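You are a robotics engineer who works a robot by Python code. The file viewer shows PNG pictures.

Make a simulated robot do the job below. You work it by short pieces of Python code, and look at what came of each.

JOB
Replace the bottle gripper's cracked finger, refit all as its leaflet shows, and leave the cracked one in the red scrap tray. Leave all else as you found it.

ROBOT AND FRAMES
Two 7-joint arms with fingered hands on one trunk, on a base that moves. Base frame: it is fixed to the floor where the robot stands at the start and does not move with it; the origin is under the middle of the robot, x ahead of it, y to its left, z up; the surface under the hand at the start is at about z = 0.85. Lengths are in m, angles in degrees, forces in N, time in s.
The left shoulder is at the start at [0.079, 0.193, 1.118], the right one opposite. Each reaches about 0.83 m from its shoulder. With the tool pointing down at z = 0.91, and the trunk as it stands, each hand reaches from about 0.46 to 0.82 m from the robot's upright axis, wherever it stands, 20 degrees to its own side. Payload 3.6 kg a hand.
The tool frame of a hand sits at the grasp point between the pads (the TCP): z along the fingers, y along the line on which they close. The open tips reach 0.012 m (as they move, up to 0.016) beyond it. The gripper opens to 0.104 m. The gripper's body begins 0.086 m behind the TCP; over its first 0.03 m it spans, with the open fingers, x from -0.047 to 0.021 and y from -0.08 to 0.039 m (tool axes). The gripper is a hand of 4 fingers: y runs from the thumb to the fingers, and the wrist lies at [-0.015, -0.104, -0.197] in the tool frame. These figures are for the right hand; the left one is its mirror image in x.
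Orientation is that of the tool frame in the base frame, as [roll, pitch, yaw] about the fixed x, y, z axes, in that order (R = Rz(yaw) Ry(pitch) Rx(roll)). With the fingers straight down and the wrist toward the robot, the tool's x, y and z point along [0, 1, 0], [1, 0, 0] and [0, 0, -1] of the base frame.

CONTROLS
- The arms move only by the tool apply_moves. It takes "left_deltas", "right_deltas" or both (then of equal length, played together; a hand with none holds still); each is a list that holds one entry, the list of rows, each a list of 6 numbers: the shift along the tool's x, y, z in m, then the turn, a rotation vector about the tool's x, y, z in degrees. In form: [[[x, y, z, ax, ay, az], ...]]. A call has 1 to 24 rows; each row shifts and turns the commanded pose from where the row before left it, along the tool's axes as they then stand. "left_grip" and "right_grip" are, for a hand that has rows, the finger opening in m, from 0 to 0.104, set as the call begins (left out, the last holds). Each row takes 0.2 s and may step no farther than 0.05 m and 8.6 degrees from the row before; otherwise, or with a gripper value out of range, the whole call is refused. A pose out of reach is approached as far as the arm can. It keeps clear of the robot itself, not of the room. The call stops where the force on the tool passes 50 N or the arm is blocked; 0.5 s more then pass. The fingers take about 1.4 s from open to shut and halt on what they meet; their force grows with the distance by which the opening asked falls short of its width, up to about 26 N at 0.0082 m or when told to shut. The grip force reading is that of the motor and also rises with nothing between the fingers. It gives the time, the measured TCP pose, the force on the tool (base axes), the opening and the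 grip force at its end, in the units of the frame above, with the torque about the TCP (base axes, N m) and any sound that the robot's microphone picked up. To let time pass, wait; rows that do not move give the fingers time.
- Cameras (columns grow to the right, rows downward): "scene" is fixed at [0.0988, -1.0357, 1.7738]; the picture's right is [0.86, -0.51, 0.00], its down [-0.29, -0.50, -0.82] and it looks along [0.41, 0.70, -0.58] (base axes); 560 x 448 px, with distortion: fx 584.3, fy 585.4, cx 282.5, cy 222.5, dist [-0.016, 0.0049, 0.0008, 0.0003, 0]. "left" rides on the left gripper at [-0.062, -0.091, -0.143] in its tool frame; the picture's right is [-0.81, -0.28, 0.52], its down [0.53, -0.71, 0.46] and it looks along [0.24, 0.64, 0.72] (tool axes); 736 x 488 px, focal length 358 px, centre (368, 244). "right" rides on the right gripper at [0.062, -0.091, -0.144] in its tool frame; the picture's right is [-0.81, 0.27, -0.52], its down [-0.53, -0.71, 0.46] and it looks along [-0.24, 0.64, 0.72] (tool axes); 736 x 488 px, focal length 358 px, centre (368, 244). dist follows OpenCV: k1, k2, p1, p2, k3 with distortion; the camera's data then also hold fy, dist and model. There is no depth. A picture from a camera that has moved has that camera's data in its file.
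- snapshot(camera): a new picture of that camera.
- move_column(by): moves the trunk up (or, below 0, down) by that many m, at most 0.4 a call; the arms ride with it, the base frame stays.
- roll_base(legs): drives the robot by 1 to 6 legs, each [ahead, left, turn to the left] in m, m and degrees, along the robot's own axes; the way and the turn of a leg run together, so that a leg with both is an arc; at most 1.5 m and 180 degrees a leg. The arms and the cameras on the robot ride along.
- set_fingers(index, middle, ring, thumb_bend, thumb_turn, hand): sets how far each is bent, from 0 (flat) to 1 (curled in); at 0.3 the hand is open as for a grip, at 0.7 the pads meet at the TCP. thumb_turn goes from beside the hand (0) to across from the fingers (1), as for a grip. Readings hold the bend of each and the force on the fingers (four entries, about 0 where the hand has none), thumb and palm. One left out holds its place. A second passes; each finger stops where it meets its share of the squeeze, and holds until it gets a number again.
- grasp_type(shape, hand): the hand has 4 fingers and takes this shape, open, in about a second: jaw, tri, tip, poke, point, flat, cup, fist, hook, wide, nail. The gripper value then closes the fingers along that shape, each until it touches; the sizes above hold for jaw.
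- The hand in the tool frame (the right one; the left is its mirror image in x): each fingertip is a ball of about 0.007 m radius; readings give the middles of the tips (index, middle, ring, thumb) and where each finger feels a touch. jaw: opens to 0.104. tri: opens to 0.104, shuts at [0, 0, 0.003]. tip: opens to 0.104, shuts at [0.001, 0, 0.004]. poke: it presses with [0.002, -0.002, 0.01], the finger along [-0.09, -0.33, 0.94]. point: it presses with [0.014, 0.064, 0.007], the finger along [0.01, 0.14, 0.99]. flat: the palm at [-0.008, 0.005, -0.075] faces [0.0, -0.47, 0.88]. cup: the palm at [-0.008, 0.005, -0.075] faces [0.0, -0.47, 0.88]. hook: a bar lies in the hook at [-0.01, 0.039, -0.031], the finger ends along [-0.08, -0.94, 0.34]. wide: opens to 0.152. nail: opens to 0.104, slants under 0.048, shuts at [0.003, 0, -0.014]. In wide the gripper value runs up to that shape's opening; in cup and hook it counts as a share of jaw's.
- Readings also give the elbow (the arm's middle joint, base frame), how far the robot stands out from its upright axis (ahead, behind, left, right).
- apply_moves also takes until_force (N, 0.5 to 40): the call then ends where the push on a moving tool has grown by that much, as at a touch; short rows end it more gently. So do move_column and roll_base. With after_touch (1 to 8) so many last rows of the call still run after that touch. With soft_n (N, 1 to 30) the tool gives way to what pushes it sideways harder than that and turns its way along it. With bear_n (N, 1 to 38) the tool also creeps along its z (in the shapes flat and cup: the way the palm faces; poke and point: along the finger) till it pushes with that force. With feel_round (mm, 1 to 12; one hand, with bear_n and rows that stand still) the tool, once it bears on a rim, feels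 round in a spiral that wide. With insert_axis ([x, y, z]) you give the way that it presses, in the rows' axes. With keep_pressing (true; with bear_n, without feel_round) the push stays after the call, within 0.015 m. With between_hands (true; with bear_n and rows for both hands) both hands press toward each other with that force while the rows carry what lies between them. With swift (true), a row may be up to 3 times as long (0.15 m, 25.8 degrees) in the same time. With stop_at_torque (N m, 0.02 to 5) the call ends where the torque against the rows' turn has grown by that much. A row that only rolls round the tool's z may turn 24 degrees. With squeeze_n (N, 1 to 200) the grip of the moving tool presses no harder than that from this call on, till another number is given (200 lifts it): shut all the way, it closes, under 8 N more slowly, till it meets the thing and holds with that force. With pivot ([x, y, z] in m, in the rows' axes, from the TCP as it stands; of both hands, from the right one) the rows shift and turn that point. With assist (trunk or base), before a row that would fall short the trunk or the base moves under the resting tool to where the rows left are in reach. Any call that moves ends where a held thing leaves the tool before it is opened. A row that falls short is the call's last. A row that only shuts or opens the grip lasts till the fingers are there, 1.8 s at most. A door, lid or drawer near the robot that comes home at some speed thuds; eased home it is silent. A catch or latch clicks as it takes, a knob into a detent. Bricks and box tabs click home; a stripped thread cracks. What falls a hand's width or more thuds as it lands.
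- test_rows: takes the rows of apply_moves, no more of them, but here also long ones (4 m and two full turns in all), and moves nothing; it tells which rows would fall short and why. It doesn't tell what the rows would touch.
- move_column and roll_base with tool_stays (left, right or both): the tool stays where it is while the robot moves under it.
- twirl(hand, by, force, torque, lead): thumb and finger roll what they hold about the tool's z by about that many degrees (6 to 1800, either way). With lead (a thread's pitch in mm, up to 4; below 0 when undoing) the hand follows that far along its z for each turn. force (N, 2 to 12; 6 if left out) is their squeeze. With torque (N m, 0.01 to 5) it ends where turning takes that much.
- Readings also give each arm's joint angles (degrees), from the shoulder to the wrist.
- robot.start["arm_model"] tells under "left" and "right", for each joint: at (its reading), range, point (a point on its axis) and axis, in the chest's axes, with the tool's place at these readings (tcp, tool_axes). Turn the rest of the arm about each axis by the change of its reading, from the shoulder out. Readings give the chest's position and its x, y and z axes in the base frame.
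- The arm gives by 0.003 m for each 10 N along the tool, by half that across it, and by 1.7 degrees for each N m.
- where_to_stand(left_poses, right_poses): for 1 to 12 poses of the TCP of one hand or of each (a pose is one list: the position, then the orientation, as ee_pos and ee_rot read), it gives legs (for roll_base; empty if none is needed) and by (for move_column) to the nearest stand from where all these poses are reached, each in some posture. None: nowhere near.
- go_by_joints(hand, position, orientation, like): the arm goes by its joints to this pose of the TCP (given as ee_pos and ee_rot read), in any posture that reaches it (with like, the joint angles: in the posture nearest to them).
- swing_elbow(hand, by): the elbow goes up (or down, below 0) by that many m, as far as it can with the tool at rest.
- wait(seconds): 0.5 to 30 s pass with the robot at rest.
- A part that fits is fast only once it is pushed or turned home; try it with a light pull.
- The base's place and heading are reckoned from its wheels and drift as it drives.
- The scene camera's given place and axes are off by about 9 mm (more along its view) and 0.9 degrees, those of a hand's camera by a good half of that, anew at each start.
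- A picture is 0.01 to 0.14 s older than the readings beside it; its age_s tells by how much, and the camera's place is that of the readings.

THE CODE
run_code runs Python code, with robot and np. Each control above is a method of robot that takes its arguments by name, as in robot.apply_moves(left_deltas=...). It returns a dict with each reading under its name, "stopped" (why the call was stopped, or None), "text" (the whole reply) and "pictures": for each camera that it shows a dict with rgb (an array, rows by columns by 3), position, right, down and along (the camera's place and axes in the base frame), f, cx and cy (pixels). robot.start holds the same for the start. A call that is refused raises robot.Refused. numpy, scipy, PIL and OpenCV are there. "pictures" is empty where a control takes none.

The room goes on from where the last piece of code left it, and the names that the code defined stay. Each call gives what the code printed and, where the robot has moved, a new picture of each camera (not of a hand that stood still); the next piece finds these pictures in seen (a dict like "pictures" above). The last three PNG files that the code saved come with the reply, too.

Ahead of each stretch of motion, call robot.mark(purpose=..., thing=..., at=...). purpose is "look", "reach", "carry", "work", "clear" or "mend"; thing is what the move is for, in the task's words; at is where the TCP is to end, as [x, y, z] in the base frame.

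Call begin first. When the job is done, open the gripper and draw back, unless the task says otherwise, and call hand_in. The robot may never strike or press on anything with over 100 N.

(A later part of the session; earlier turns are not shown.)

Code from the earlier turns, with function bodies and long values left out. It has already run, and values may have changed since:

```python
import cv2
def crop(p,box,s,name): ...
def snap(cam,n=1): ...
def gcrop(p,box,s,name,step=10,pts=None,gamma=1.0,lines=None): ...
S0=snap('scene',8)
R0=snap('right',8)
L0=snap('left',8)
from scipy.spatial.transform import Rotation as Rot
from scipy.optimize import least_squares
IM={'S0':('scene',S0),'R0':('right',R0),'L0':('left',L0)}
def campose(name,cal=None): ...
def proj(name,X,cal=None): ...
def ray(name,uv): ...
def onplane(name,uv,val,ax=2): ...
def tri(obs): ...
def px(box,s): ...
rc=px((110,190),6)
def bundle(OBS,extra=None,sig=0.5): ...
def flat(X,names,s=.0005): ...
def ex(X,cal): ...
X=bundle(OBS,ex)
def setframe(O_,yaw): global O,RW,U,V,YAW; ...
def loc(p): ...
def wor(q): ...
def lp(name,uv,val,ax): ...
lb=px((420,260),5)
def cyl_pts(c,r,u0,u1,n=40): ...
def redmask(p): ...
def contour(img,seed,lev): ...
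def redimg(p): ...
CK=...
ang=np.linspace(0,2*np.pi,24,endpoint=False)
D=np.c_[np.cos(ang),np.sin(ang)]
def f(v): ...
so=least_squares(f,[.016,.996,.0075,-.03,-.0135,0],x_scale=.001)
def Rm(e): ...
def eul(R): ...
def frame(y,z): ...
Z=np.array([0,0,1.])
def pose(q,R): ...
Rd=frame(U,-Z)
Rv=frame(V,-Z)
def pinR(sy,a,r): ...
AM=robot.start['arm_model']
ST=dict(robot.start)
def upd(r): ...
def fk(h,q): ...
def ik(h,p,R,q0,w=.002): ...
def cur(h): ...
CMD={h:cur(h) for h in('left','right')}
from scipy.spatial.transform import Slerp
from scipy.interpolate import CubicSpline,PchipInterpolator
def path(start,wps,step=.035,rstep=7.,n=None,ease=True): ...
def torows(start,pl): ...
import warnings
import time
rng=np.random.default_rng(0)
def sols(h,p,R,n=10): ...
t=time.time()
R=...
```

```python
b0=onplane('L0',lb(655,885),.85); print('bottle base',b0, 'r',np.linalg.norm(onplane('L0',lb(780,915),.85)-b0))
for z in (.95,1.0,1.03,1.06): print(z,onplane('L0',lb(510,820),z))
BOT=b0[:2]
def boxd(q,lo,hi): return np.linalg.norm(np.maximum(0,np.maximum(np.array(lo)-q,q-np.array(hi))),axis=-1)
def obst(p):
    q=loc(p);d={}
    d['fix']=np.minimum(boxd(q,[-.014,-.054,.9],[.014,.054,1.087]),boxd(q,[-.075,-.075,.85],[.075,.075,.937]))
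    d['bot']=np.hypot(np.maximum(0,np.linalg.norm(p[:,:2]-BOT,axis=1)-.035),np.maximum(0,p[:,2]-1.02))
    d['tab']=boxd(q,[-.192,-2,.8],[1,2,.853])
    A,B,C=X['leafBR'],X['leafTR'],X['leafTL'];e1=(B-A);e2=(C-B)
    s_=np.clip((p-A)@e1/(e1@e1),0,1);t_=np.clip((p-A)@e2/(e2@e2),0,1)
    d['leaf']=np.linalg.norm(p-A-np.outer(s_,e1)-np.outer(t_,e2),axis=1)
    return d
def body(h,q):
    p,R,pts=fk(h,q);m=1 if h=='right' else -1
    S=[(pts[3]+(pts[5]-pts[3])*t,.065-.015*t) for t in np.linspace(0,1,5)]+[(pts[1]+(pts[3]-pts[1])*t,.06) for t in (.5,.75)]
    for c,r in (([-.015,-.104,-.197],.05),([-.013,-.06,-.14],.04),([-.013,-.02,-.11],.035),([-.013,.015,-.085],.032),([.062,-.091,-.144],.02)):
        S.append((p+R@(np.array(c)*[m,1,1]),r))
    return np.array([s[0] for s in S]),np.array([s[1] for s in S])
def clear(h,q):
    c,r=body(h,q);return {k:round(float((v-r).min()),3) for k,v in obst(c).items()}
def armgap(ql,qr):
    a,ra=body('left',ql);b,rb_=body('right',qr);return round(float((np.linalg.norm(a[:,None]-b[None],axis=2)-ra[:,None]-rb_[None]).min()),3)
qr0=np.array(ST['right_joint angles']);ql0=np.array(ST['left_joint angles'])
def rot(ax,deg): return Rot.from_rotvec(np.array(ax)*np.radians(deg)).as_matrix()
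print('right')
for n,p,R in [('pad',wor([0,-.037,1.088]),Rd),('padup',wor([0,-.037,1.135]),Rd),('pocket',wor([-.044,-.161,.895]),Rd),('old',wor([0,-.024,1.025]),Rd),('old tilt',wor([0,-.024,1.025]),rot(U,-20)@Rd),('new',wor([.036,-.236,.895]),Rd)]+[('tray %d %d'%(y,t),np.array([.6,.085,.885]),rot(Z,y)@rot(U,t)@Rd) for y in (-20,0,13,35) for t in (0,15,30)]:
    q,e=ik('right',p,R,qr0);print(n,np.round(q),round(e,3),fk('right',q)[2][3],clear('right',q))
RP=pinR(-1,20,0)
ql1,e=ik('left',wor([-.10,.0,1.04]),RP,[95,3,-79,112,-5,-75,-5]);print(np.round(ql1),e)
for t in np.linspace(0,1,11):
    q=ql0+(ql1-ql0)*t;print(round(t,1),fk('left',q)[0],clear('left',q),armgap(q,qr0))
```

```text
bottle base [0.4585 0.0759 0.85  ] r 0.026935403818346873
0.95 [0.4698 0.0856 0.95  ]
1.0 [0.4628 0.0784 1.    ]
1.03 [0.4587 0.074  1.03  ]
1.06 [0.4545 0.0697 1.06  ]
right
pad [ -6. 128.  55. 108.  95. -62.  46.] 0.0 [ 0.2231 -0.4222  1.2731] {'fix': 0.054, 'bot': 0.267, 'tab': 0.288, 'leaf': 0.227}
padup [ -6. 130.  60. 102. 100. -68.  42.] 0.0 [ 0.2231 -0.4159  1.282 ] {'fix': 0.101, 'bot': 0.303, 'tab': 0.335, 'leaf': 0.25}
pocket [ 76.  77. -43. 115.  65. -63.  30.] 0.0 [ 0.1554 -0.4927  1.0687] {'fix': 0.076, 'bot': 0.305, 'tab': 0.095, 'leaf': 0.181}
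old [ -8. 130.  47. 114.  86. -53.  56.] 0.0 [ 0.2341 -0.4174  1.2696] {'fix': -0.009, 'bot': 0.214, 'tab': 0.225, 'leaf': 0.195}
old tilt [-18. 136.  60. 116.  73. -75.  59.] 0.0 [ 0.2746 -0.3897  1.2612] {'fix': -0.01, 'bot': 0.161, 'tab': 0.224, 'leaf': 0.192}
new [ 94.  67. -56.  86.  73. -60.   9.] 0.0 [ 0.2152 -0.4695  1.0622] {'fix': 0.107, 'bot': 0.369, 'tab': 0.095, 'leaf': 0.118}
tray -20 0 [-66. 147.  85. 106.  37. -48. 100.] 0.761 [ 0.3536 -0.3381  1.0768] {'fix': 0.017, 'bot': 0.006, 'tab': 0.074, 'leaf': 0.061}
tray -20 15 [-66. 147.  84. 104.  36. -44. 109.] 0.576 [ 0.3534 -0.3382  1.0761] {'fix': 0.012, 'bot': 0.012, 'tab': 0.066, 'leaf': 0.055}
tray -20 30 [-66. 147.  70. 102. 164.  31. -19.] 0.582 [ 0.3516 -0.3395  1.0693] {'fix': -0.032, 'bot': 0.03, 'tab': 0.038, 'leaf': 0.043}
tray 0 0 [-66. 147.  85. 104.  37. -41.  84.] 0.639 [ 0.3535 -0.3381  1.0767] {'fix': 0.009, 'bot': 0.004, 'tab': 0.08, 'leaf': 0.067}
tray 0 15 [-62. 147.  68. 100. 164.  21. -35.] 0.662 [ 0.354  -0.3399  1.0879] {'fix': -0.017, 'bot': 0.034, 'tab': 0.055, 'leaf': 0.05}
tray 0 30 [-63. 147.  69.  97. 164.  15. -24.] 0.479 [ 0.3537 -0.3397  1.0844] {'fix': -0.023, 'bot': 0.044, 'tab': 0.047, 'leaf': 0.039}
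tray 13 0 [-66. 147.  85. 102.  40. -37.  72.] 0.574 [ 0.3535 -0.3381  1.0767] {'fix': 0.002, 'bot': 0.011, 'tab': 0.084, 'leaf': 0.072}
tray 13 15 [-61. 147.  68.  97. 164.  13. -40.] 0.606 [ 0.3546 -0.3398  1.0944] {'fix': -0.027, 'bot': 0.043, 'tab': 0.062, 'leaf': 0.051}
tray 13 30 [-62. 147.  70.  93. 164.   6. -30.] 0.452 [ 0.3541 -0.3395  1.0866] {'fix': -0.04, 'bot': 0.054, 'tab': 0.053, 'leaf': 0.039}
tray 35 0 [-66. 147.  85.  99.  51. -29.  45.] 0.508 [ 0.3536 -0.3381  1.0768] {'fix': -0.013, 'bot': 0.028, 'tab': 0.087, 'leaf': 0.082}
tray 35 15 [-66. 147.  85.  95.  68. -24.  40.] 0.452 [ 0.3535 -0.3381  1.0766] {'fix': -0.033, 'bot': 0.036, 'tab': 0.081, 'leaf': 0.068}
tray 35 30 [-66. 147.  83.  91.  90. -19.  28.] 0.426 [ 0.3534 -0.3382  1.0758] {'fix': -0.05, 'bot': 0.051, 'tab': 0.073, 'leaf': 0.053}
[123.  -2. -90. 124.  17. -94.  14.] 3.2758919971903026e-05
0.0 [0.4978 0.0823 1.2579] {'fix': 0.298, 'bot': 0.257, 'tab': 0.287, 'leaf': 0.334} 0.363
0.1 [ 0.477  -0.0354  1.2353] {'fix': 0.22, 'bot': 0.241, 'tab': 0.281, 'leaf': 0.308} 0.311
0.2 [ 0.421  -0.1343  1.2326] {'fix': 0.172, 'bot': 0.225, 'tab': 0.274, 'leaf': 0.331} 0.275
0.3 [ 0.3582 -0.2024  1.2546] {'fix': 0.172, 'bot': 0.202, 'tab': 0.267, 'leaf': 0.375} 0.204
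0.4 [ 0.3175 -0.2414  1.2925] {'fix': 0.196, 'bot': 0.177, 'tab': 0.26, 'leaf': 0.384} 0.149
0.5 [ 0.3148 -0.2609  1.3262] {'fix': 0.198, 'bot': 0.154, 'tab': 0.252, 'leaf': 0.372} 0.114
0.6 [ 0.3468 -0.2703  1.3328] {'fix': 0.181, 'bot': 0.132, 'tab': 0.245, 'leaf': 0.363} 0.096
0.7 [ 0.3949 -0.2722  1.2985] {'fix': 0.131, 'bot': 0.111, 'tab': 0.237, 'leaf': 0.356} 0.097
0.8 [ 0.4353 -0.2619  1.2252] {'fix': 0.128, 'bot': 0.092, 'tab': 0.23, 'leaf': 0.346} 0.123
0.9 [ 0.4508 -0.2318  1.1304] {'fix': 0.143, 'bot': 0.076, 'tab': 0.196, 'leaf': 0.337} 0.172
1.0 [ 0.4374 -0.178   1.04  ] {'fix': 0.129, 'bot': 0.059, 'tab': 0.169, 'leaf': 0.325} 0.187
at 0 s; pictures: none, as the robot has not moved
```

```python
ch0=list(ST['chest position'])
def follow(h,q,start,wps):
    pl=path(start,wps,step=.08,rstep=20,ease=False);w=1;cl={}
    for p_,R_ in pl:
        q,e=ik(h,p_,R_,q); w=min(w,-e)
        for k,v in clear(h,q).items(): cl[k]=min(cl.get(k,9),v)
    return q,-w,cl
for sh in ([0,-.2,0],[-.04,-.2,0],[-.04,-.2,.08]):
    sh=np.array(sh);ST['chest position']=list(np.array(ch0)+sh);print('shift',sh)
    q=ql0;st=(CMD['left'][0]+sh,CMD['left'][1])
    for n,p,R in [('padup',wor([0,-.037,1.135]),Rd),('pad',wor([0,-.037,1.088]),Rd),('via',wor([-.044,-.161,1.1]),Rd),('pocket',wor([-.044,-.161,.895]),Rd),('via',wor([-.044,-.161,1.1]),Rd),('old',wor([0,-.024,1.025]),Rd),('via',wor([0,0,1.15]),Rd),('via',np.array([.6,.08,1.1]),rot(Z,-20)@Rd),('tray',np.array([.6,.08,.885]),rot(Z,-60)@rot(U,30)@Rd),('via',np.array([.6,.08,1.1]),rot(Z,-20)@Rd),('via',wor([0.03,-.2,1.1]),Rd),('new',wor([.036,-.236,.895]),Rd)]:
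        q,e,cl=follow('left',q,st,[(p,R)]);st=(p,R)
        if n!='via':print(' ',n,np.round(q),round(e,3),fk('left',q)[2][3],cl)
    for a,r in ((15,0),(30,0),(20,-25),(20,25)):
        q,e,cl=follow('right',qr0,(CMD['right'][0]+sh,CMD['right'][1]),[(wor([-.1,-.05,1.05]),pinR(1,a,r)),(wor([-.022,-.016,.997]),pinR(1,a,r))])
        print('  pin',a,r,np.round(q),round(e,3),fk('right',q)[2][3],cl)
ST['chest position']=ch0
```

```text
shift [ 0.  -0.2  0. ]
  padup [ 150.   19.  -86.   92.  -99.   95. -102.] 0.0 [0.346  0.0658 1.2626] {'fix': 0.101, 'bot': 0.19, 'tab': 0.293, 'leaf': 0.248}
  pad [ 146.   20.  -89.   98. -103.   92.  -97.] 0.0 [0.3539 0.0739 1.2423] {'fix': 0.054, 'bot': 0.168, 'tab': 0.282, 'leaf': 0.225}
  pocket [ 130.   -2. -103.   92. -118.   84.  -75.] 0.0 [ 0.3871 -0.0472  1.156 ] {'fix': 0.053, 'bot': 0.108, 'tab': 0.095, 'leaf': 0.179}
  old [ 141.   24.  -93.  105. -109.   89.  -92.] 0.0 [0.3602 0.0921 1.2117] {'fix': -0.009, 'bot': 0.137, 'tab': 0.225, 'leaf': 0.192}
  tray [ 156.   55. -147.  105. -118.   19. -172.] 0.019 [0.2503 0.2401 1.2033] {'fix': 0.104, 'bot': -0.02, 'tab': 0.08, 'leaf': 0.096}
  new [ 123.  -19.  -99.   50. -120.   76.  -98.] 0.0 [ 0.364  -0.1372  1.1193] {'fix': 0.053, 'bot': 0.157, 'tab': 0.095, 'leaf': 0.116}
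  pin 15 0 [-43. 139.  61. 135.  -9. -46.  27.] 0.369 [ 0.325  -0.5791  1.1693] {'fix': 0.055, 'bot': 0.189, 'tab': 0.101, 'leaf': 0.253}
  pin 30 0 [-38. 138.  66. 131.  21. -36.  17.] 0.183 [ 0.3177 -0.5802  1.1931] {'fix': 0.043, 'bot': 0.189, 'tab': 0.142, 'leaf': 0.252}
  pin 20 -25 [-41. 146.  72. 133.  32. -55. -12.] 0.189 [ 0.3423 -0.5459  1.1888] {'fix': 0.051, 'bot': 0.173, 'tab': 0.143, 'leaf': 0.247}
  pin 20 25 [-45. 136.  55. 133. -38. -47.  69.] 0.402 [ 0.3181 -0.5909  1.1563] {'fix': 0.051, 'bot': 0.208, 'tab': 0.077, 'leaf': 0.256}
shift [-0.04 -0.2   0.  ]
  padup [ 148.   16.  -87.   82. -102.   93. -109.] 0.0 [0.3137 0.0505 1.2551] {'fix': 0.101, 'bot': 0.195, 'tab': 0.302, 'leaf': 0.248}
  pad [ 144.   18.  -89.   88. -105.   90. -104.] 0.0 [0.321  0.0604 1.2344] {'fix': 0.054, 'bot': 0.173, 'tab': 0.288, 'leaf': 0.225}
  pocket [ 128.   -3. -102.   83. -119.   81.  -82.] 0.0 [ 0.3478 -0.0505  1.1453] {'fix': 0.053, 'bot': 0.118, 'tab': 0.095, 'leaf': 0.179}
  old [ 139.   22.  -93.   95. -110.   86.  -99.] 0.0 [0.3265 0.0806 1.2039] {'fix': -0.009, 'bot': 0.143, 'tab': 0.225, 'leaf': 0.192}
  tray [ 153.   48. -147.   96. -114.   15. -172.] 0.06 [0.2395 0.215  1.2084] {'fix': 0.103, 'bot': -0.02, 'tab': 0.079, 'leaf': 0.096}
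  new [ 118.  -23.  -90.   35. -128.   72. -109.] 0.041 [ 0.3142 -0.1561  1.1003] {'fix': 0.079, 'bot': 0.186, 'tab': 0.095, 'leaf': 0.118}
  pin 15 0 [-44. 140.  62. 127.  -9. -39.  28.] 0.267 [ 0.2887 -0.5745  1.168 ] {'fix': 0.055, 'bot': 0.189, 'tab': 0.101, 'leaf': 0.253}
  pin 30 0 [-39. 140.  67. 123.  25. -29.  12.] 0.097 [ 0.2843 -0.5734  1.1886] {'fix': 0.043, 'bot': 0.189, 'tab': 0.142, 'leaf': 0.252}
  pin 20 -25 [-42. 146.  72. 125.  34. -49. -17.] 0.101 [ 0.3045 -0.5439  1.1848] {'fix': 0.051, 'bot': 0.173, 'tab': 0.143, 'leaf': 0.247}
  pin 20 25 [-46. 138.  57. 124. -41. -41.  74.] 0.307 [ 0.2836 -0.5844  1.1548] {'fix': 0.051, 'bot': 0.208, 'tab': 0.077, 'leaf': 0.256}
shift [-0.04 -0.2   0.08]
  padup [ 142.   19.  -91.   91. -107.   88. -101.] 0.0 [0.3256 0.0653 1.2995] {'fix': 0.101, 'bot': 0.231, 'tab': 0.335, 'leaf': 0.248}
  pad [ 138.   20.  -94.   95. -112.   85.  -97.] 0.0 [0.3315 0.0695 1.2776] {'fix': 0.054, 'bot': 0.209, 'tab': 0.288, 'leaf': 0.225}
  pocket [ 119.   -4. -106.   79. -128.   78.  -80.] 0.0 [ 0.3473 -0.0572  1.1722] {'fix': 0.053, 'bot': 0.141, 'tab': 0.095, 'leaf': 0.179}
  old [ 132.   22.  -98.   99. -118.   81.  -93.] 0.0 [0.3348 0.0834 1.2449] {'fix': -0.009, 'bot': 0.172, 'tab': 0.225, 'leaf': 0.192}
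  tray [ 136.   49. -138.   90. -129.   13. -165.] 0.001 [0.2557 0.2165 1.2289] {'fix': 0.104, 'bot': -0.02, 'tab': 0.08, 'leaf': 0.096}
  new [ 108.  -23.  -90.   33. -137.   65. -106.] 0.073 [ 0.307  -0.1561  1.1319] {'fix': 0.081, 'bot': 0.202, 'tab': 0.095, 'leaf': 0.119}
  pin 15 0 [-53. 143.  57. 122. -27. -42.  37.] 0.369 [ 0.3032 -0.5607  1.2026] {'fix': 0.055, 'bot': 0.189, 'tab': 0.101, 'leaf': 0.253}
  pin 30 0 [-49. 142.  61. 120.   2. -31.  27.] 0.218 [ 0.2999 -0.5632  1.2271] {'fix': 0.043, 'bot': 0.189, 'tab': 0.142, 'leaf': 0.252}
  pin 20 -25 [-54. 147.  69. 122.  18. -50. -12.] 0.228 [ 0.3155 -0.5396  1.2047] {'fix': 0.051, 'bot': 0.173, 'tab': 0.143, 'leaf': 0.247}
  pin 20 25 [-56. 142.  52. 117. -55. -47.  80.] 0.386 [ 0.2989 -0.5673  1.1898] {'fix': 0.051, 'bot': 0.208, 'tab': 0.077, 'leaf': 0.256}
at 0 s; pictures: none, as the robot has not moved
```

```python
def clearR(h,q): return clear(h,q)
qs=np.array([120,40,-70,105,70,-80,20.])
for n,p,R in [('padup',wor([0,-.037,1.135]),Rd),('pad',wor([0,-.037,1.088]),Rd),('pocket',wor([-.044,-.161,.895]),Rd),('old',wor([0,-.024,1.025]),Rd),('old tilt',wor([0,-.024,1.025]),rot(U,-20)@Rd),('over',wor([0.02,.04,1.15]),Rd),('new',wor([.036,-.236,.895]),Rd)]+[('tray %d %d'%(y,t),wor([.105,.24,.88]),rot(Z,y)@rot(U,t)@Rd) for y in (-10,0,13) for t in (0,15,30)]:
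    q,e=ik('right',p,R,qs);print(n,np.round(q),round(e,3),fk('right',q)[2][3],clear('right',q))
wp=[(wor([0,-.037,1.135]),Rd),(wor([0,-.037,1.088]),Rd),(wor([0,-.037,1.135]),Rd),(wor([-.044,-.161,1.1]),Rd),(wor([-.044,-.161,.895]),Rd),(wor([-.044,-.161,1.1]),Rd),(wor([0,-.024,1.12]),Rd),(wor([0,-.024,1.025]),Rd),(wor([0,-.024,1.15]),Rd),(wor([.1,.22,1.15]),Rd),(wor([.105,.24,.88]),rot(U,20)@Rd),(wor([.1,.22,1.15]),Rd),(wor([.036,-.236,1.15]),Rd),(wor([.036,-.236,.895]),Rd)]
print(robot.test_rows(right_deltas=[torows(CMD['right'],wp)])['text'])
```

```text
padup [138.  52. -70. 102.  81. -93.  42.] 0.0 [ 0.2807 -0.4222  1.1848] {'fix': 0.101, 'bot': 0.303, 'tab': 0.28, 'leaf': 0.25}
pad [132.  55. -71. 108.  78. -88.  44.] 0.0 [ 0.2746 -0.4331  1.1608] {'fix': 0.054, 'bot': 0.267, 'tab': 0.259, 'leaf': 0.227}
pocket [ 86.  79. -55. 115.  66. -60.  31.] 0.0 [ 0.1554 -0.4944  1.0815] {'fix': 0.076, 'bot': 0.305, 'tab': 0.095, 'leaf': 0.181}
old [124.  57. -73. 114.  71. -83.  50.] 0.0 [ 0.273  -0.438   1.1332] {'fix': -0.009, 'bot': 0.214, 'tab': 0.225, 'leaf': 0.195}
old tilt [134.  48. -86. 116.  62. -94.  51.] 0.0 [ 0.3027 -0.4054  1.1686] {'fix': -0.01, 'bot': 0.161, 'tab': 0.224, 'leaf': 0.192}
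over [142.  40. -74.  98.  81. -93.  50.] 0.0 [ 0.3176 -0.371   1.2129] {'fix': 0.117, 'bot': 0.263, 'tab': 0.289, 'leaf': 0.233}
new [ 94.  67. -56.  86.  73. -60.   9.] 0.0 [ 0.2152 -0.4695  1.0624] {'fix': 0.107, 'bot': 0.369, 'tab': 0.095, 'leaf': 0.118}
tray -10 0 [115.   5. -88.  77.  47. -81.  78.] 0.0 [ 0.3904 -0.1895  1.0821] {'fix': 0.031, 'bot': 0.009, 'tab': 0.08, 'leaf': 0.086}
tray -10 15 [108.  13. -80.  86.  43. -73.  82.] 0.0 [ 0.3812 -0.2362  1.0464] {'fix': 0.017, 'bot': 0.007, 'tab': 0.074, 'leaf': 0.068}
tray -10 30 [ 97.  19. -70.  91.  39. -63.  83.] 0.0 [ 0.3597 -0.2695  1.0002] {'fix': 0.005, 'bot': 0.011, 'tab': 0.062, 'leaf': 0.051}
tray 0 0 [113.   8. -85.  79.  47. -76.  68.] 0.0 [ 0.3888 -0.2053  1.0715] {'fix': 0.02, 'bot': 0.01, 'tab': 0.08, 'leaf': 0.087}
tray 0 15 [106.  15. -77.  85.  47. -68.  69.] 0.0 [ 0.378  -0.2456  1.0393] {'fix': 0.012, 'bot': 0.012, 'tab': 0.074, 'leaf': 0.067}
tray 0 30 [ 98.  20. -70.  87.  50. -57.  68.] 0.0 [ 0.3603 -0.2758  1.0063] {'fix': -0.015, 'bot': 0.017, 'tab': 0.062, 'leaf': 0.048}
tray 13 0 [110.  11. -81.  80.  49. -71.  52.] 0.0 [ 0.3857 -0.2211  1.059 ] {'fix': 0.01, 'bot': 0.004, 'tab': 0.08, 'leaf': 0.089}
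tray 13 15 [105.  16. -74.  81.  56. -62.  50.] 0.0 [ 0.3756 -0.2508  1.0338] {'fix': -0.007, 'bot': 0.009, 'tab': 0.074, 'leaf': 0.067}
tray 13 30 [ 98.  19. -67.  80.  65. -54.  44.] 0.0 [ 0.3616 -0.2704  1.0056] {'fix': -0.041, 'bot': 0.031, 'tab': 0.062, 'leaf': 0.047}
right hand would fall short: row 10, 11, 12, 13 (row 10: joint 2 at its end (1 is at the shoulder); short by 0.151 m and 0.0 degrees; another posture of the arm reaches the last pose; with assist the robot looks for a place from which the rows are in reach)
right fingertips at the last pose, as now bent (base frame): [[0.658, -0.382, 0.892], [0.661, -0.399, 0.891], [0.663, -0.416, 0.895], [0.542, -0.402, 0.893]]
at 0 s; pictures: scene
```

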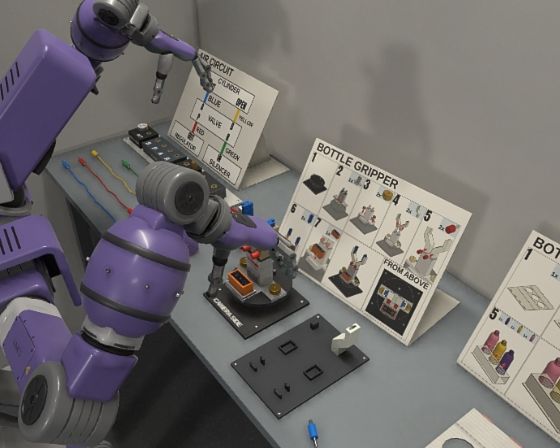

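```python
robot.mark(purpose='reach',thing='pin of the cracked finger',at=list(map(float,wor([-.022,-.016,.997]))))
r=upd(robot.grasp_type(shape='tip',hand='left'));print(r['text'])
robot.mark(purpose='reach',thing='pad of the cracked finger',at=list(map(float,wor([0,-.037,1.088]))))
r=upd(robot.grasp_type(shape='tip',hand='right'));print(r['text'])
```

```text
time: 0.9
left_ee_pos: [0.4981, 0.0816, 1.2577]
left_ee_rot: [179.9, 0.0, 89.9]
left_contact_force: [-0.5, -0.1, 1.0]
left_moment: [0.01, 0.01, -0.02]
left_grip_width: 0.1033
left_gripper_force: 0.1
left_shape: tip
left_bend: [0.31, 0.9, 0.93, 0.3, 0.97]
left_finger forces: [0.1, 0.0, 0.0, 0.0, 0.1, 0.0]
left_fingertips: [[-0.0016, 0.058, 0.0035], [0.0092, -0.0034, -0.043], [0.025, -0.0085, -0.0516], [0.0001, -0.0591, 0.0021]]
left_joint angles: [148.8, 25.6, -60.0, 88.1, -100.7, 115.0, -122.2]
left_elbow: [0.3333, 0.3015, 1.2628]
right_ee_pos: [0.3876, -0.4212, 1.1776]
right_ee_rot: [179.9, 0.0, 90.0]
right_contact_force: [0.6, -0.3, -0.2]
right_moment: [0.0, -0.01, 0.09]
right_grip_width: 0.1034
right_gripper_force: 0.0
right_shape: jaw
right_bend: [0.3, 0.3, 0.3, 0.3, 0.97]
right_finger forces: [0.0, 0.0, 0.0, 0.0, 0.1, 0.0]
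right_fingertips: [[0.0066, 0.0578, 0.0027], [-0.0117, 0.0582, 0.004], [-0.0278, 0.0589, -0.0004], [0.0003, -0.0588, 0.0019]]
right_joint angles: [35.4, 94.6, 45.4, 105.8, 97.0, -100.5, 19.4]
right_elbow: [0.0922, -0.5029, 1.1646]
trunk travel left (down, up): [-0.35, 0.186]
robot x, y, heading: [-0.0019, -0.0002, 0.0]
stands out: [0.565, 0.273, 0.381, 0.564]
chest position: [0.0618, 0.0001, 1.1266]
chest axes: [[0.8515, 0.0, -0.5243], [0.0, 1.0, 0.0], [0.5243, 0.0, 0.8515]]
time: 1.8
left_ee_pos: [0.4981, 0.0816, 1.2577]
left_ee_rot: [179.9, 0.0, 89.9]
left_contact_force: [-0.6, -0.3, -0.2]
left_moment: [0.0, -0.02, 0.0]
left_grip_width: 0.104
left_gripper_force: 0.1
left_shape: tip
left_bend: [0.3, 0.93, 0.95, 0.3, 0.97]
left_finger forces: [0.1, 0.0, 0.0, 0.0, 0.0, 0.0]
left_fingertips: [[-0.0004, 0.0584, 0.002], [0.0082, -0.0037, -0.0466], [0.0246, -0.0074, -0.0549], [0.0, -0.06, 0.0025]]
left_joint angles: [148.8, 25.6, -60.0, 88.1, -100.7, 115.0, -122.2]
left_elbow: [0.3333, 0.3015, 1.2628]
right_ee_pos: [0.3876, -0.4212, 1.1777]
right_ee_rot: [179.9, 0.0, 90.0]
right_contact_force: [-1.6, 0.1, 0.0]
right_moment: [-0.02, 0.0, 0.0]
right_grip_width: 0.1032
right_gripper_force: 0.1
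right_shape: tip
right_bend: [0.31, 0.9, 0.92, 0.3, 0.97]
right_finger forces: [0.0, 0.0, 0.0, 0.0, 0.0, 0.0]
right_fingertips: [[0.0008, 0.0579, 0.0035], [-0.0087, -0.0051, -0.043], [-0.0244, -0.0065, -0.05], [0.0003, -0.0588, 0.0019]]
right_joint angles: [35.4, 94.6, 45.4, 105.8, 97.0, -100.5, 19.4]
right_elbow: [0.0922, -0.5029, 1.1646]
trunk travel left (down, up): [-0.35, 0.186]
robot x, y, heading: [-0.0019, -0.0002, 0.0]
stands out: [0.566, 0.273, 0.381, 0.564]
chest position: [0.0618, 0.0001, 1.1266]
chest axes: [[0.8515, 0.0, -0.5243], [0.0, 1.0, 0.0], [0.5243, 0.0, 0.8515]]
at 2 s; pictures: scene
```

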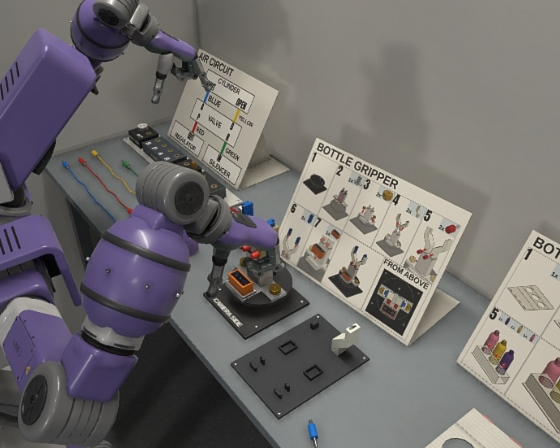

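```python
def ike(h,p,R,q0,ez):
    rg=np.array(AM[h]['range'])
    def f(q):
        pp,RR,pts=fk(h,q);return np.r_[(pp-p)*10,Rot.from_matrix(RR@R.T).as_rotvec(),(pts[3][2]-ez)*.5]
    so=least_squares(f,np.clip(q0,rg[:,0]+.1,rg[:,1]-.1),bounds=(rg[:,0],rg[:,1]),max_nfev=60);return so.x,np.linalg.norm(so.fun[:6])
for a,r in ((20,0),(25,15),(30,0),(30,15),(30,-15)):
    for ez in (1.08,1.16):
        for u in (-.026,-.075):
            q,e=ike('left',wor([u,-.016,.999]),pinR(-1,a,r),[115,0,-85,112,15,-85,0],ez)
            print(a,r,ez,u,np.round(q),round(e,3),fk('left',q)[2][[3,5]].ravel(),clear('left',q))
qr1,e=ike('right',wor([0,-.037,1.125]),Rd,qs,1.2);print(qr1)
for t in np.linspace(0,1,6):
    q=qr0+(qr1-qr0)*t;print(round(t,1),fk('right',q)[0],fk('right',q)[2][3],np.round(eul(fk('right',q)[1])),clear('right',q))
```

```text
20 0 1.08 -0.026 [115.   3. -91. 112.  10. -78.   8.] 0.0 [ 0.3898  0.1779  1.08    0.3211 -0.1032  1.0806] {'fix': 0.055, 'bot': 0.021, 'tab': 0.117, 'leaf': 0.26}
20 0 1.08 -0.075 [115.  -1. -93. 118.   9. -88.  11.] 0.0 [ 0.388   0.1562  1.08    0.2725 -0.1092  1.0806] {'fix': 0.096, 'bot': 0.028, 'tab': 0.123, 'leaf': 0.303}
20 0 1.16 -0.026 [ 131.    0. -104.  112.   16.  -75.   25.] 0.0 [ 0.388   0.1669  1.16    0.3211 -0.1032  1.0806] {'fix': 0.055, 'bot': 0.069, 'tab': 0.117, 'leaf': 0.26}
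20 0 1.16 -0.075 [ 131.   -4. -103.  118.   17.  -84.   28.] 0.0 [ 0.3854  0.1451  1.16    0.2725 -0.1092  1.0806] {'fix': 0.096, 'bot': 0.076, 'tab': 0.123, 'leaf': 0.303}
25 15 1.08 -0.026 [114.  -2. -83. 105.  25. -85. -10.] 0.0 [ 0.3872  0.1507  1.08    0.3323 -0.1307  1.1197] {'fix': 0.052, 'bot': 0.025, 'tab': 0.154, 'leaf': 0.258}
25 15 1.08 -0.075 [114.  -6. -84. 111.  24. -93.  -5.] 0.0 [ 0.3841  0.1318  1.08    0.2837 -0.1367  1.1197] {'fix': 0.094, 'bot': 0.018, 'tab': 0.156, 'leaf': 0.301}
25 15 1.16 -0.026 [130.  -2. -96. 105.  34. -77.   5.] 0.0 [ 0.3863  0.1508  1.16    0.3323 -0.1307  1.1197] {'fix': 0.052, 'bot': 0.078, 'tab': 0.154, 'leaf': 0.258}
25 15 1.16 -0.075 [130.  -6. -95. 111.  34. -85.  10.] 0.0 [ 0.3831  0.1321  1.16    0.2837 -0.1367  1.1197] {'fix': 0.094, 'bot': 0.084, 'tab': 0.156, 'leaf': 0.301}
30 0 1.08 -0.026 [115.   3. -85. 110.  21. -77.   6.] 0.0 [ 0.3899  0.1819  1.08    0.3379 -0.1011  1.1107] {'fix': 0.047, 'bot': 0.025, 'tab': 0.144, 'leaf': 0.259}
30 0 1.08 -0.075 [115.  -0. -86. 116.  20. -85.  10.] 0.0 [ 0.3887  0.1629  1.08    0.2893 -0.1071  1.1107] {'fix': 0.096, 'bot': 0.03, 'tab': 0.149, 'leaf': 0.302}
30 0 1.16 -0.026 [130.   3. -98. 110.  27. -70.  22.] 0.0 [ 0.3888  0.1794  1.16    0.3379 -0.1011  1.1107] {'fix': 0.047, 'bot': 0.076, 'tab': 0.144, 'leaf': 0.259}
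30 0 1.16 -0.075 [130.  -1. -97. 116.  27. -79.  26.] 0.0 [ 0.3874  0.1606  1.16    0.2892 -0.1071  1.1107] {'fix': 0.096, 'bot': 0.081, 'tab': 0.149, 'leaf': 0.302}
30 15 1.08 -0.026 [114.  -3. -80. 103.  29. -86. -11.] 0.0 [ 0.3868  0.1474  1.08    0.3419 -0.1333  1.1339] {'fix': 0.047, 'bot': 0.024, 'tab': 0.162, 'leaf': 0.258}
30 15 1.08 -0.075 [114.  -6. -82. 109.  29. -93.  -5.] 0.0 [ 0.3838  0.1302  1.08    0.2932 -0.1393  1.1339] {'fix': 0.096, 'bot': 0.018, 'tab': 0.162, 'leaf': 0.3}
30 15 1.16 -0.026 [130.  -2. -94. 103.  40. -76.   4.] 0.0 [ 0.3863  0.1514  1.16    0.3418 -0.1333  1.1339] {'fix': 0.047, 'bot': 0.081, 'tab': 0.162, 'leaf': 0.258}
30 15 1.16 -0.075 [130.  -5. -93. 109.  39. -84.   9.] 0.0 [ 0.3836  0.1344  1.16    0.2932 -0.1393  1.1339] {'fix': 0.096, 'bot': 0.086, 'tab': 0.162, 'leaf': 0.3}
30 -15 1.08 -0.026 [115.   8. -91. 115.   8. -70.  25.] 0.0 [ 0.3897  0.2081  1.08    0.3348 -0.076   1.0798] {'fix': 0.047, 'bot': 0.029, 'tab': 0.12, 'leaf': 0.259}
30 -15 1.08 -0.075 [115.   5. -93. 121.   7. -80.  28.] 0.0 [ 0.3901  0.1881  1.08    0.2862 -0.082   1.0798] {'fix': 0.096, 'bot': 0.03, 'tab': 0.125, 'leaf': 0.301}
30 -15 1.16 -0.026 [ 131.    6. -105.  115.   11.  -67.   43.] 0.0 [ 0.3891  0.1967  1.16    0.3348 -0.076   1.0798] {'fix': 0.047, 'bot': 0.061, 'tab': 0.12, 'leaf': 0.259}
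30 -15 1.16 -0.075 [ 131.    2. -104.  121.   11.  -77.   45.] 0.0 [ 0.3887  0.1765  1.16    0.2862 -0.082   1.0798] {'fix': 0.096, 'bot': 0.076, 'tab': 0.125, 'leaf': 0.301}
[144.2802  54.098  -80.6537 103.6844  84.2554 -86.667   43.247 ]
0.0 [ 0.3875 -0.4206  1.1769] [ 0.0963 -0.5019  1.1631] [180.   0.  90.] {'fix': 0.271, 'bot': 0.481, 'tab': 0.338, 'leaf': 0.445}
0.2 [ 0.4107 -0.4205  1.1338] [ 0.1075 -0.5046  1.1198] [-179.  -10.   86.] {'fix': 0.25, 'bot': 0.474, 'tab': 0.318, 'leaf': 0.406}
0.4 [ 0.4518 -0.3803  1.1044] [ 0.1466 -0.4977  1.0933] [-178.  -17.   88.] {'fix': 0.195, 'bot': 0.454, 'tab': 0.272, 'leaf': 0.347}
0.6 [ 0.4938 -0.3133  1.0976] [ 0.1991 -0.4813  1.0972] [-178.  -17.   92.] {'fix': 0.125, 'bot': 0.392, 'tab': 0.239, 'leaf': 0.292}
0.8 [ 0.5233 -0.2446  1.1073] [ 0.2454 -0.4573  1.1353] [-178.  -12.   96.] {'fix': 0.081, 'bot': 0.332, 'tab': 0.247, 'leaf': 0.257}
1.0 [ 0.5411 -0.2025  1.125 ] [ 0.2674 -0.4284  1.2   ] [-180.    0.   97.] {'fix': 0.091, 'bot': 0.295, 'tab': 0.298, 'leaf': 0.245}
at 2 s; pictures: none, as the robot has not moved
```

```python
RP=pinR(-1,25,15)
pL=wor([-.085,.025,1.045])
ql1,e=ike('left',pL,RP,[125,0,-95,112,30,-85,5],1.17);print(np.round(ql1),e)
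for t in np.linspace(0,1,11):
    q=ql0+(ql1-ql0)*t;print(round(t,1),fk('left',q)[0],clear('left',q),armgap(q,qr0))
def fl(a): return [float(x) for x in a]
def brief(r,hs=('left','right')):
    print('t',r['time'],'stopped',r['stopped'])
    for h in hs:
        p,R=cur(h); dR=np.degrees(Rot.from_matrix(R@CMD[h][1].T).as_rotvec())@RW
        print(h,'loc',np.round(loc(p)*1000,1),'err',np.round((p-CMD[h][0])@RW*1000,1),np.round(dR,2),'F',np.round(np.array(ST[h+'_contact_force'])@RW,1),'M',np.round(np.array(ST[h+'_moment'])@RW,2),'w',ST[h+'_grip_width'],'gf',ST[h+'_gripper_force'],ST[h+'_finger forces'])
        print('   tips',(np.array(ST[h+'_fingertips'])*1000).round(1).tolist(),'q',ST[h+'_joint angles'],'elb',ST[h+'_elbow'])
    known=('time','left_','right_','trunk','robot x','stands','chest')
    for l in r['text'].split('\n'):
        if not l.startswith(known) or 'touch' in l: print('  >',l)
def gbj(h,p,R,q):
    r=upd(robot.go_by_joints(hand=h,position=fl(p),orientation=fl(eul(R)),like=fl(q)));CMD[h]=(np.array(p),R);brief(r,[h]);return r
robot.mark(purpose='reach',thing='pin of the cracked finger',at=fl(pL))
r=gbj('left',pL,RP,ql1)
```

```text
[131.   1. -87. 120.  39. -91.   5.] 1.2648630695283075e-13
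0.0 [0.4978 0.0823 1.2579] {'fix': 0.298, 'bot': 0.257, 'tab': 0.287, 'leaf': 0.334} 0.363
0.1 [ 0.4687 -0.0345  1.2412] {'fix': 0.225, 'bot': 0.245, 'tab': 0.283, 'leaf': 0.316} 0.314
0.2 [ 0.4061 -0.1303  1.2471] {'fix': 0.188, 'bot': 0.232, 'tab': 0.279, 'leaf': 0.347} 0.273
0.3 [ 0.3416 -0.1944  1.2792] {'fix': 0.197, 'bot': 0.218, 'tab': 0.274, 'leaf': 0.397} 0.199
0.4 [ 0.3056 -0.2305  1.3262] {'fix': 0.226, 'bot': 0.199, 'tab': 0.269, 'leaf': 0.401} 0.145
0.5 [ 0.313  -0.2502  1.3644] {'fix': 0.227, 'bot': 0.18, 'tab': 0.264, 'leaf': 0.391} 0.112
0.6 [ 0.3567 -0.2622  1.3686] {'fix': 0.208, 'bot': 0.163, 'tab': 0.259, 'leaf': 0.382} 0.094
0.7 [ 0.4136 -0.2665  1.3253] {'fix': 0.153, 'bot': 0.146, 'tab': 0.254, 'leaf': 0.366} 0.093
0.8 [ 0.457  -0.2545  1.24  ] {'fix': 0.132, 'bot': 0.13, 'tab': 0.248, 'leaf': 0.36} 0.121
0.9 [ 0.4694 -0.2169  1.1361] {'fix': 0.128, 'bot': 0.116, 'tab': 0.234, 'leaf': 0.36} 0.172
1.0 [ 0.4492 -0.1513  1.045 ] {'fix': 0.111, 'bot': 0.103, 'tab': 0.202, 'leaf': 0.328} 0.2
t 6.6 stopped None
left loc [ -85.6   24.9 1045.4] err [-0.6 -0.1  0.4] [ 0.04 -0.14  0.03] F [ 0.2 -0.   0.3] M [ 0.01 -0.01 -0.01] w 0.104 gf 0.0 [0.0, 0.1, 0.0, 0.0, 0.1, 0.1]
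   tips [[-0.4, 58.4, 2.0], [8.2, -3.7, -46.6], [24.6, -7.4, -54.9], [0.0, -60.0, 2.5]] q [131.2, 0.6, -86.1, 120.3, 38.9, -91.6, 4.8] elb [0.3864, 0.1632, 1.1666]
at 7 s; pictures: scene, left
```

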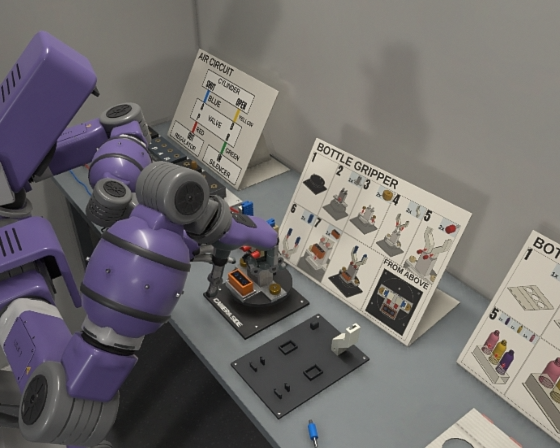

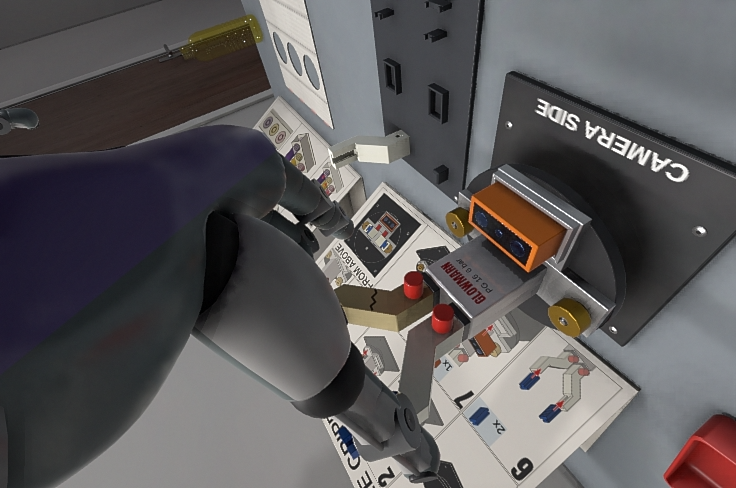

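```python
def add(name,cam,n=4):
    IM[name]=(cam,snap(cam,n));return IM[name][1]
def mv(left=None,right=None,step=.035,rstep=7.,n=None,ease=True,hold=0,test=True,show=True,**kw):
    W={h:w for h,w in(('left',left),('right',right)) if w is not None}
    N=n or max(len(path(CMD[h],w,step,rstep,None,ease)) for h,w in W.items())
    PL={h:path(CMD[h],w,step,rstep,N,ease) for h,w in W.items()}
    PL={h:p+[p[-1]]*hold for h,p in PL.items()}
    rows={h:torows(CMD[h],PL[h]) for h in W}
    if test:
        t=robot.test_rows(**{h+'_deltas':[rows[h]] for h in W})['text']
        if 'fall short' in t: print('NOT RUN',t);return None
    r=upd(robot.apply_moves(**{h+'_deltas':[rows[h]] for h in W},**kw))
    for h in W:
        CMD[h]=PL[h][-1]
    if show: brief(r,list(W))
    return r
add('L1','left')
pR=wor([-.005,-.085,1.16])
qr1,e=ike('right',pR,Rd,qs,1.21)
for t in np.linspace(0,1,6):
    q=qr0+(qr1-qr0)*t;print(round(t,1),loc(fk('right',q)[0]),armgap(np.array(ST['left_joint angles']),q))
robot.mark(purpose='reach',thing='pad of the cracked finger',at=fl(wor([0,-.037,1.115])))
r=gbj('right',pR,Rd,qr1)
add('R1','right')
r=mv(right=[(wor([0,-.037,1.115]),Rd)],n=5,right_grip=.036)
```

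```text
0.0 [-0.1787 -0.2359  1.174 ] 0.199
0.2 [-0.1589 -0.2432  1.1376] 0.2
0.4 [-0.1159 -0.2161  1.1136] 0.19
0.6 [-0.0668 -0.1654  1.1123] 0.171
0.8 [-0.028  -0.1128  1.1298] 0.149
1.0 [-0.005 -0.085  1.16 ] 0.131
t 10.4 stopped None
right loc [  -4.8  -85.1 1160.3] err [ 0.2 -0.1  0.3] [0.1 0.3 0.3] F [ 0.4  0.3 -0.4] M [ 0.02 -0.01  0.03] w 0.1042 gf 0.0 [0.0, 0.0, 0.1, 0.0, 0.1, 0.1]
   tips [[0.3, 57.3, 2.5], [-8.7, -4.8, -47.0], [-25.1, -6.6, -54.8], [-0.3, -59.7, 1.7]] q [8.5, 132.3, 41.0, 96.7, 113.1, -61.3, 28.1] elb [0.1891, -0.4098, 1.3141]
t 11.9 stopped None
right loc [  -0.4  -37.1 1114.7] err [-0.4 -0.1 -0.3] [0.1 0.2 0.2] F [-0.3  0.1  0.1] M [ 0.01 -0.01  0.01] w 0.0374 gf 0.0 [0.0, 0.0, 0.0, 0.0, 0.0, 0.1]
   tips [[0.8, 23.3, 3.9], [-9.5, -3.8, -47.8], [-24.7, -6.9, -56.4], [0.3, -27.1, 1.9]] q [6.2, 136.3, 39.5, 105.1, 107.8, -53.6, 40.4] elb [0.2016, -0.3971, 1.3251]
  > right joints allow a turn about the tool's z of: [70.0, -110.0]
at 12 s; pictures: scene, right
```

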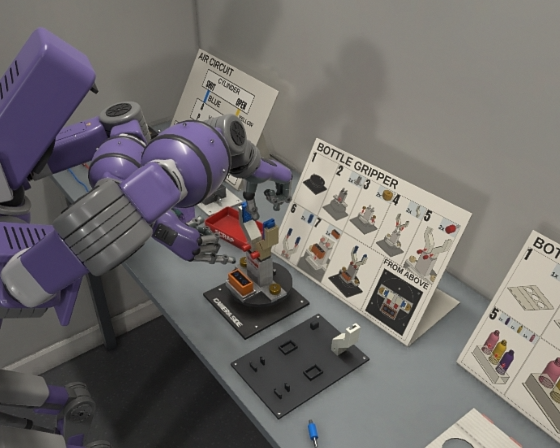

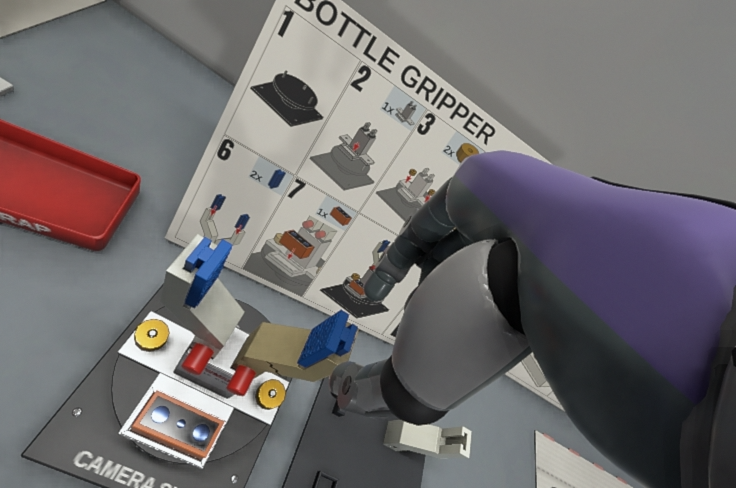

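```python
add('R2','right',6);add('S1','scene',8);add('L2','left',4)
def show(name,box,s,fn,gamma=.75,pts=None,lines=None,step=10):
    gcrop(IM[name][1],box,s,fn,gamma=gamma,step=step,pts=None if pts is None else np.atleast_2d(proj(name,np.array(pts))),lines=None if lines is None else [proj(name,np.array(l)) for l in lines])
show('R2',(230,250,430,430),7,'a.png')
show('R2',(60,225,260,425),7,'b.png')
show('S1',(190,170,310,300),10,'c.png')
```

```text
at 12 s; pictures: a.png, b.png, c.png
```

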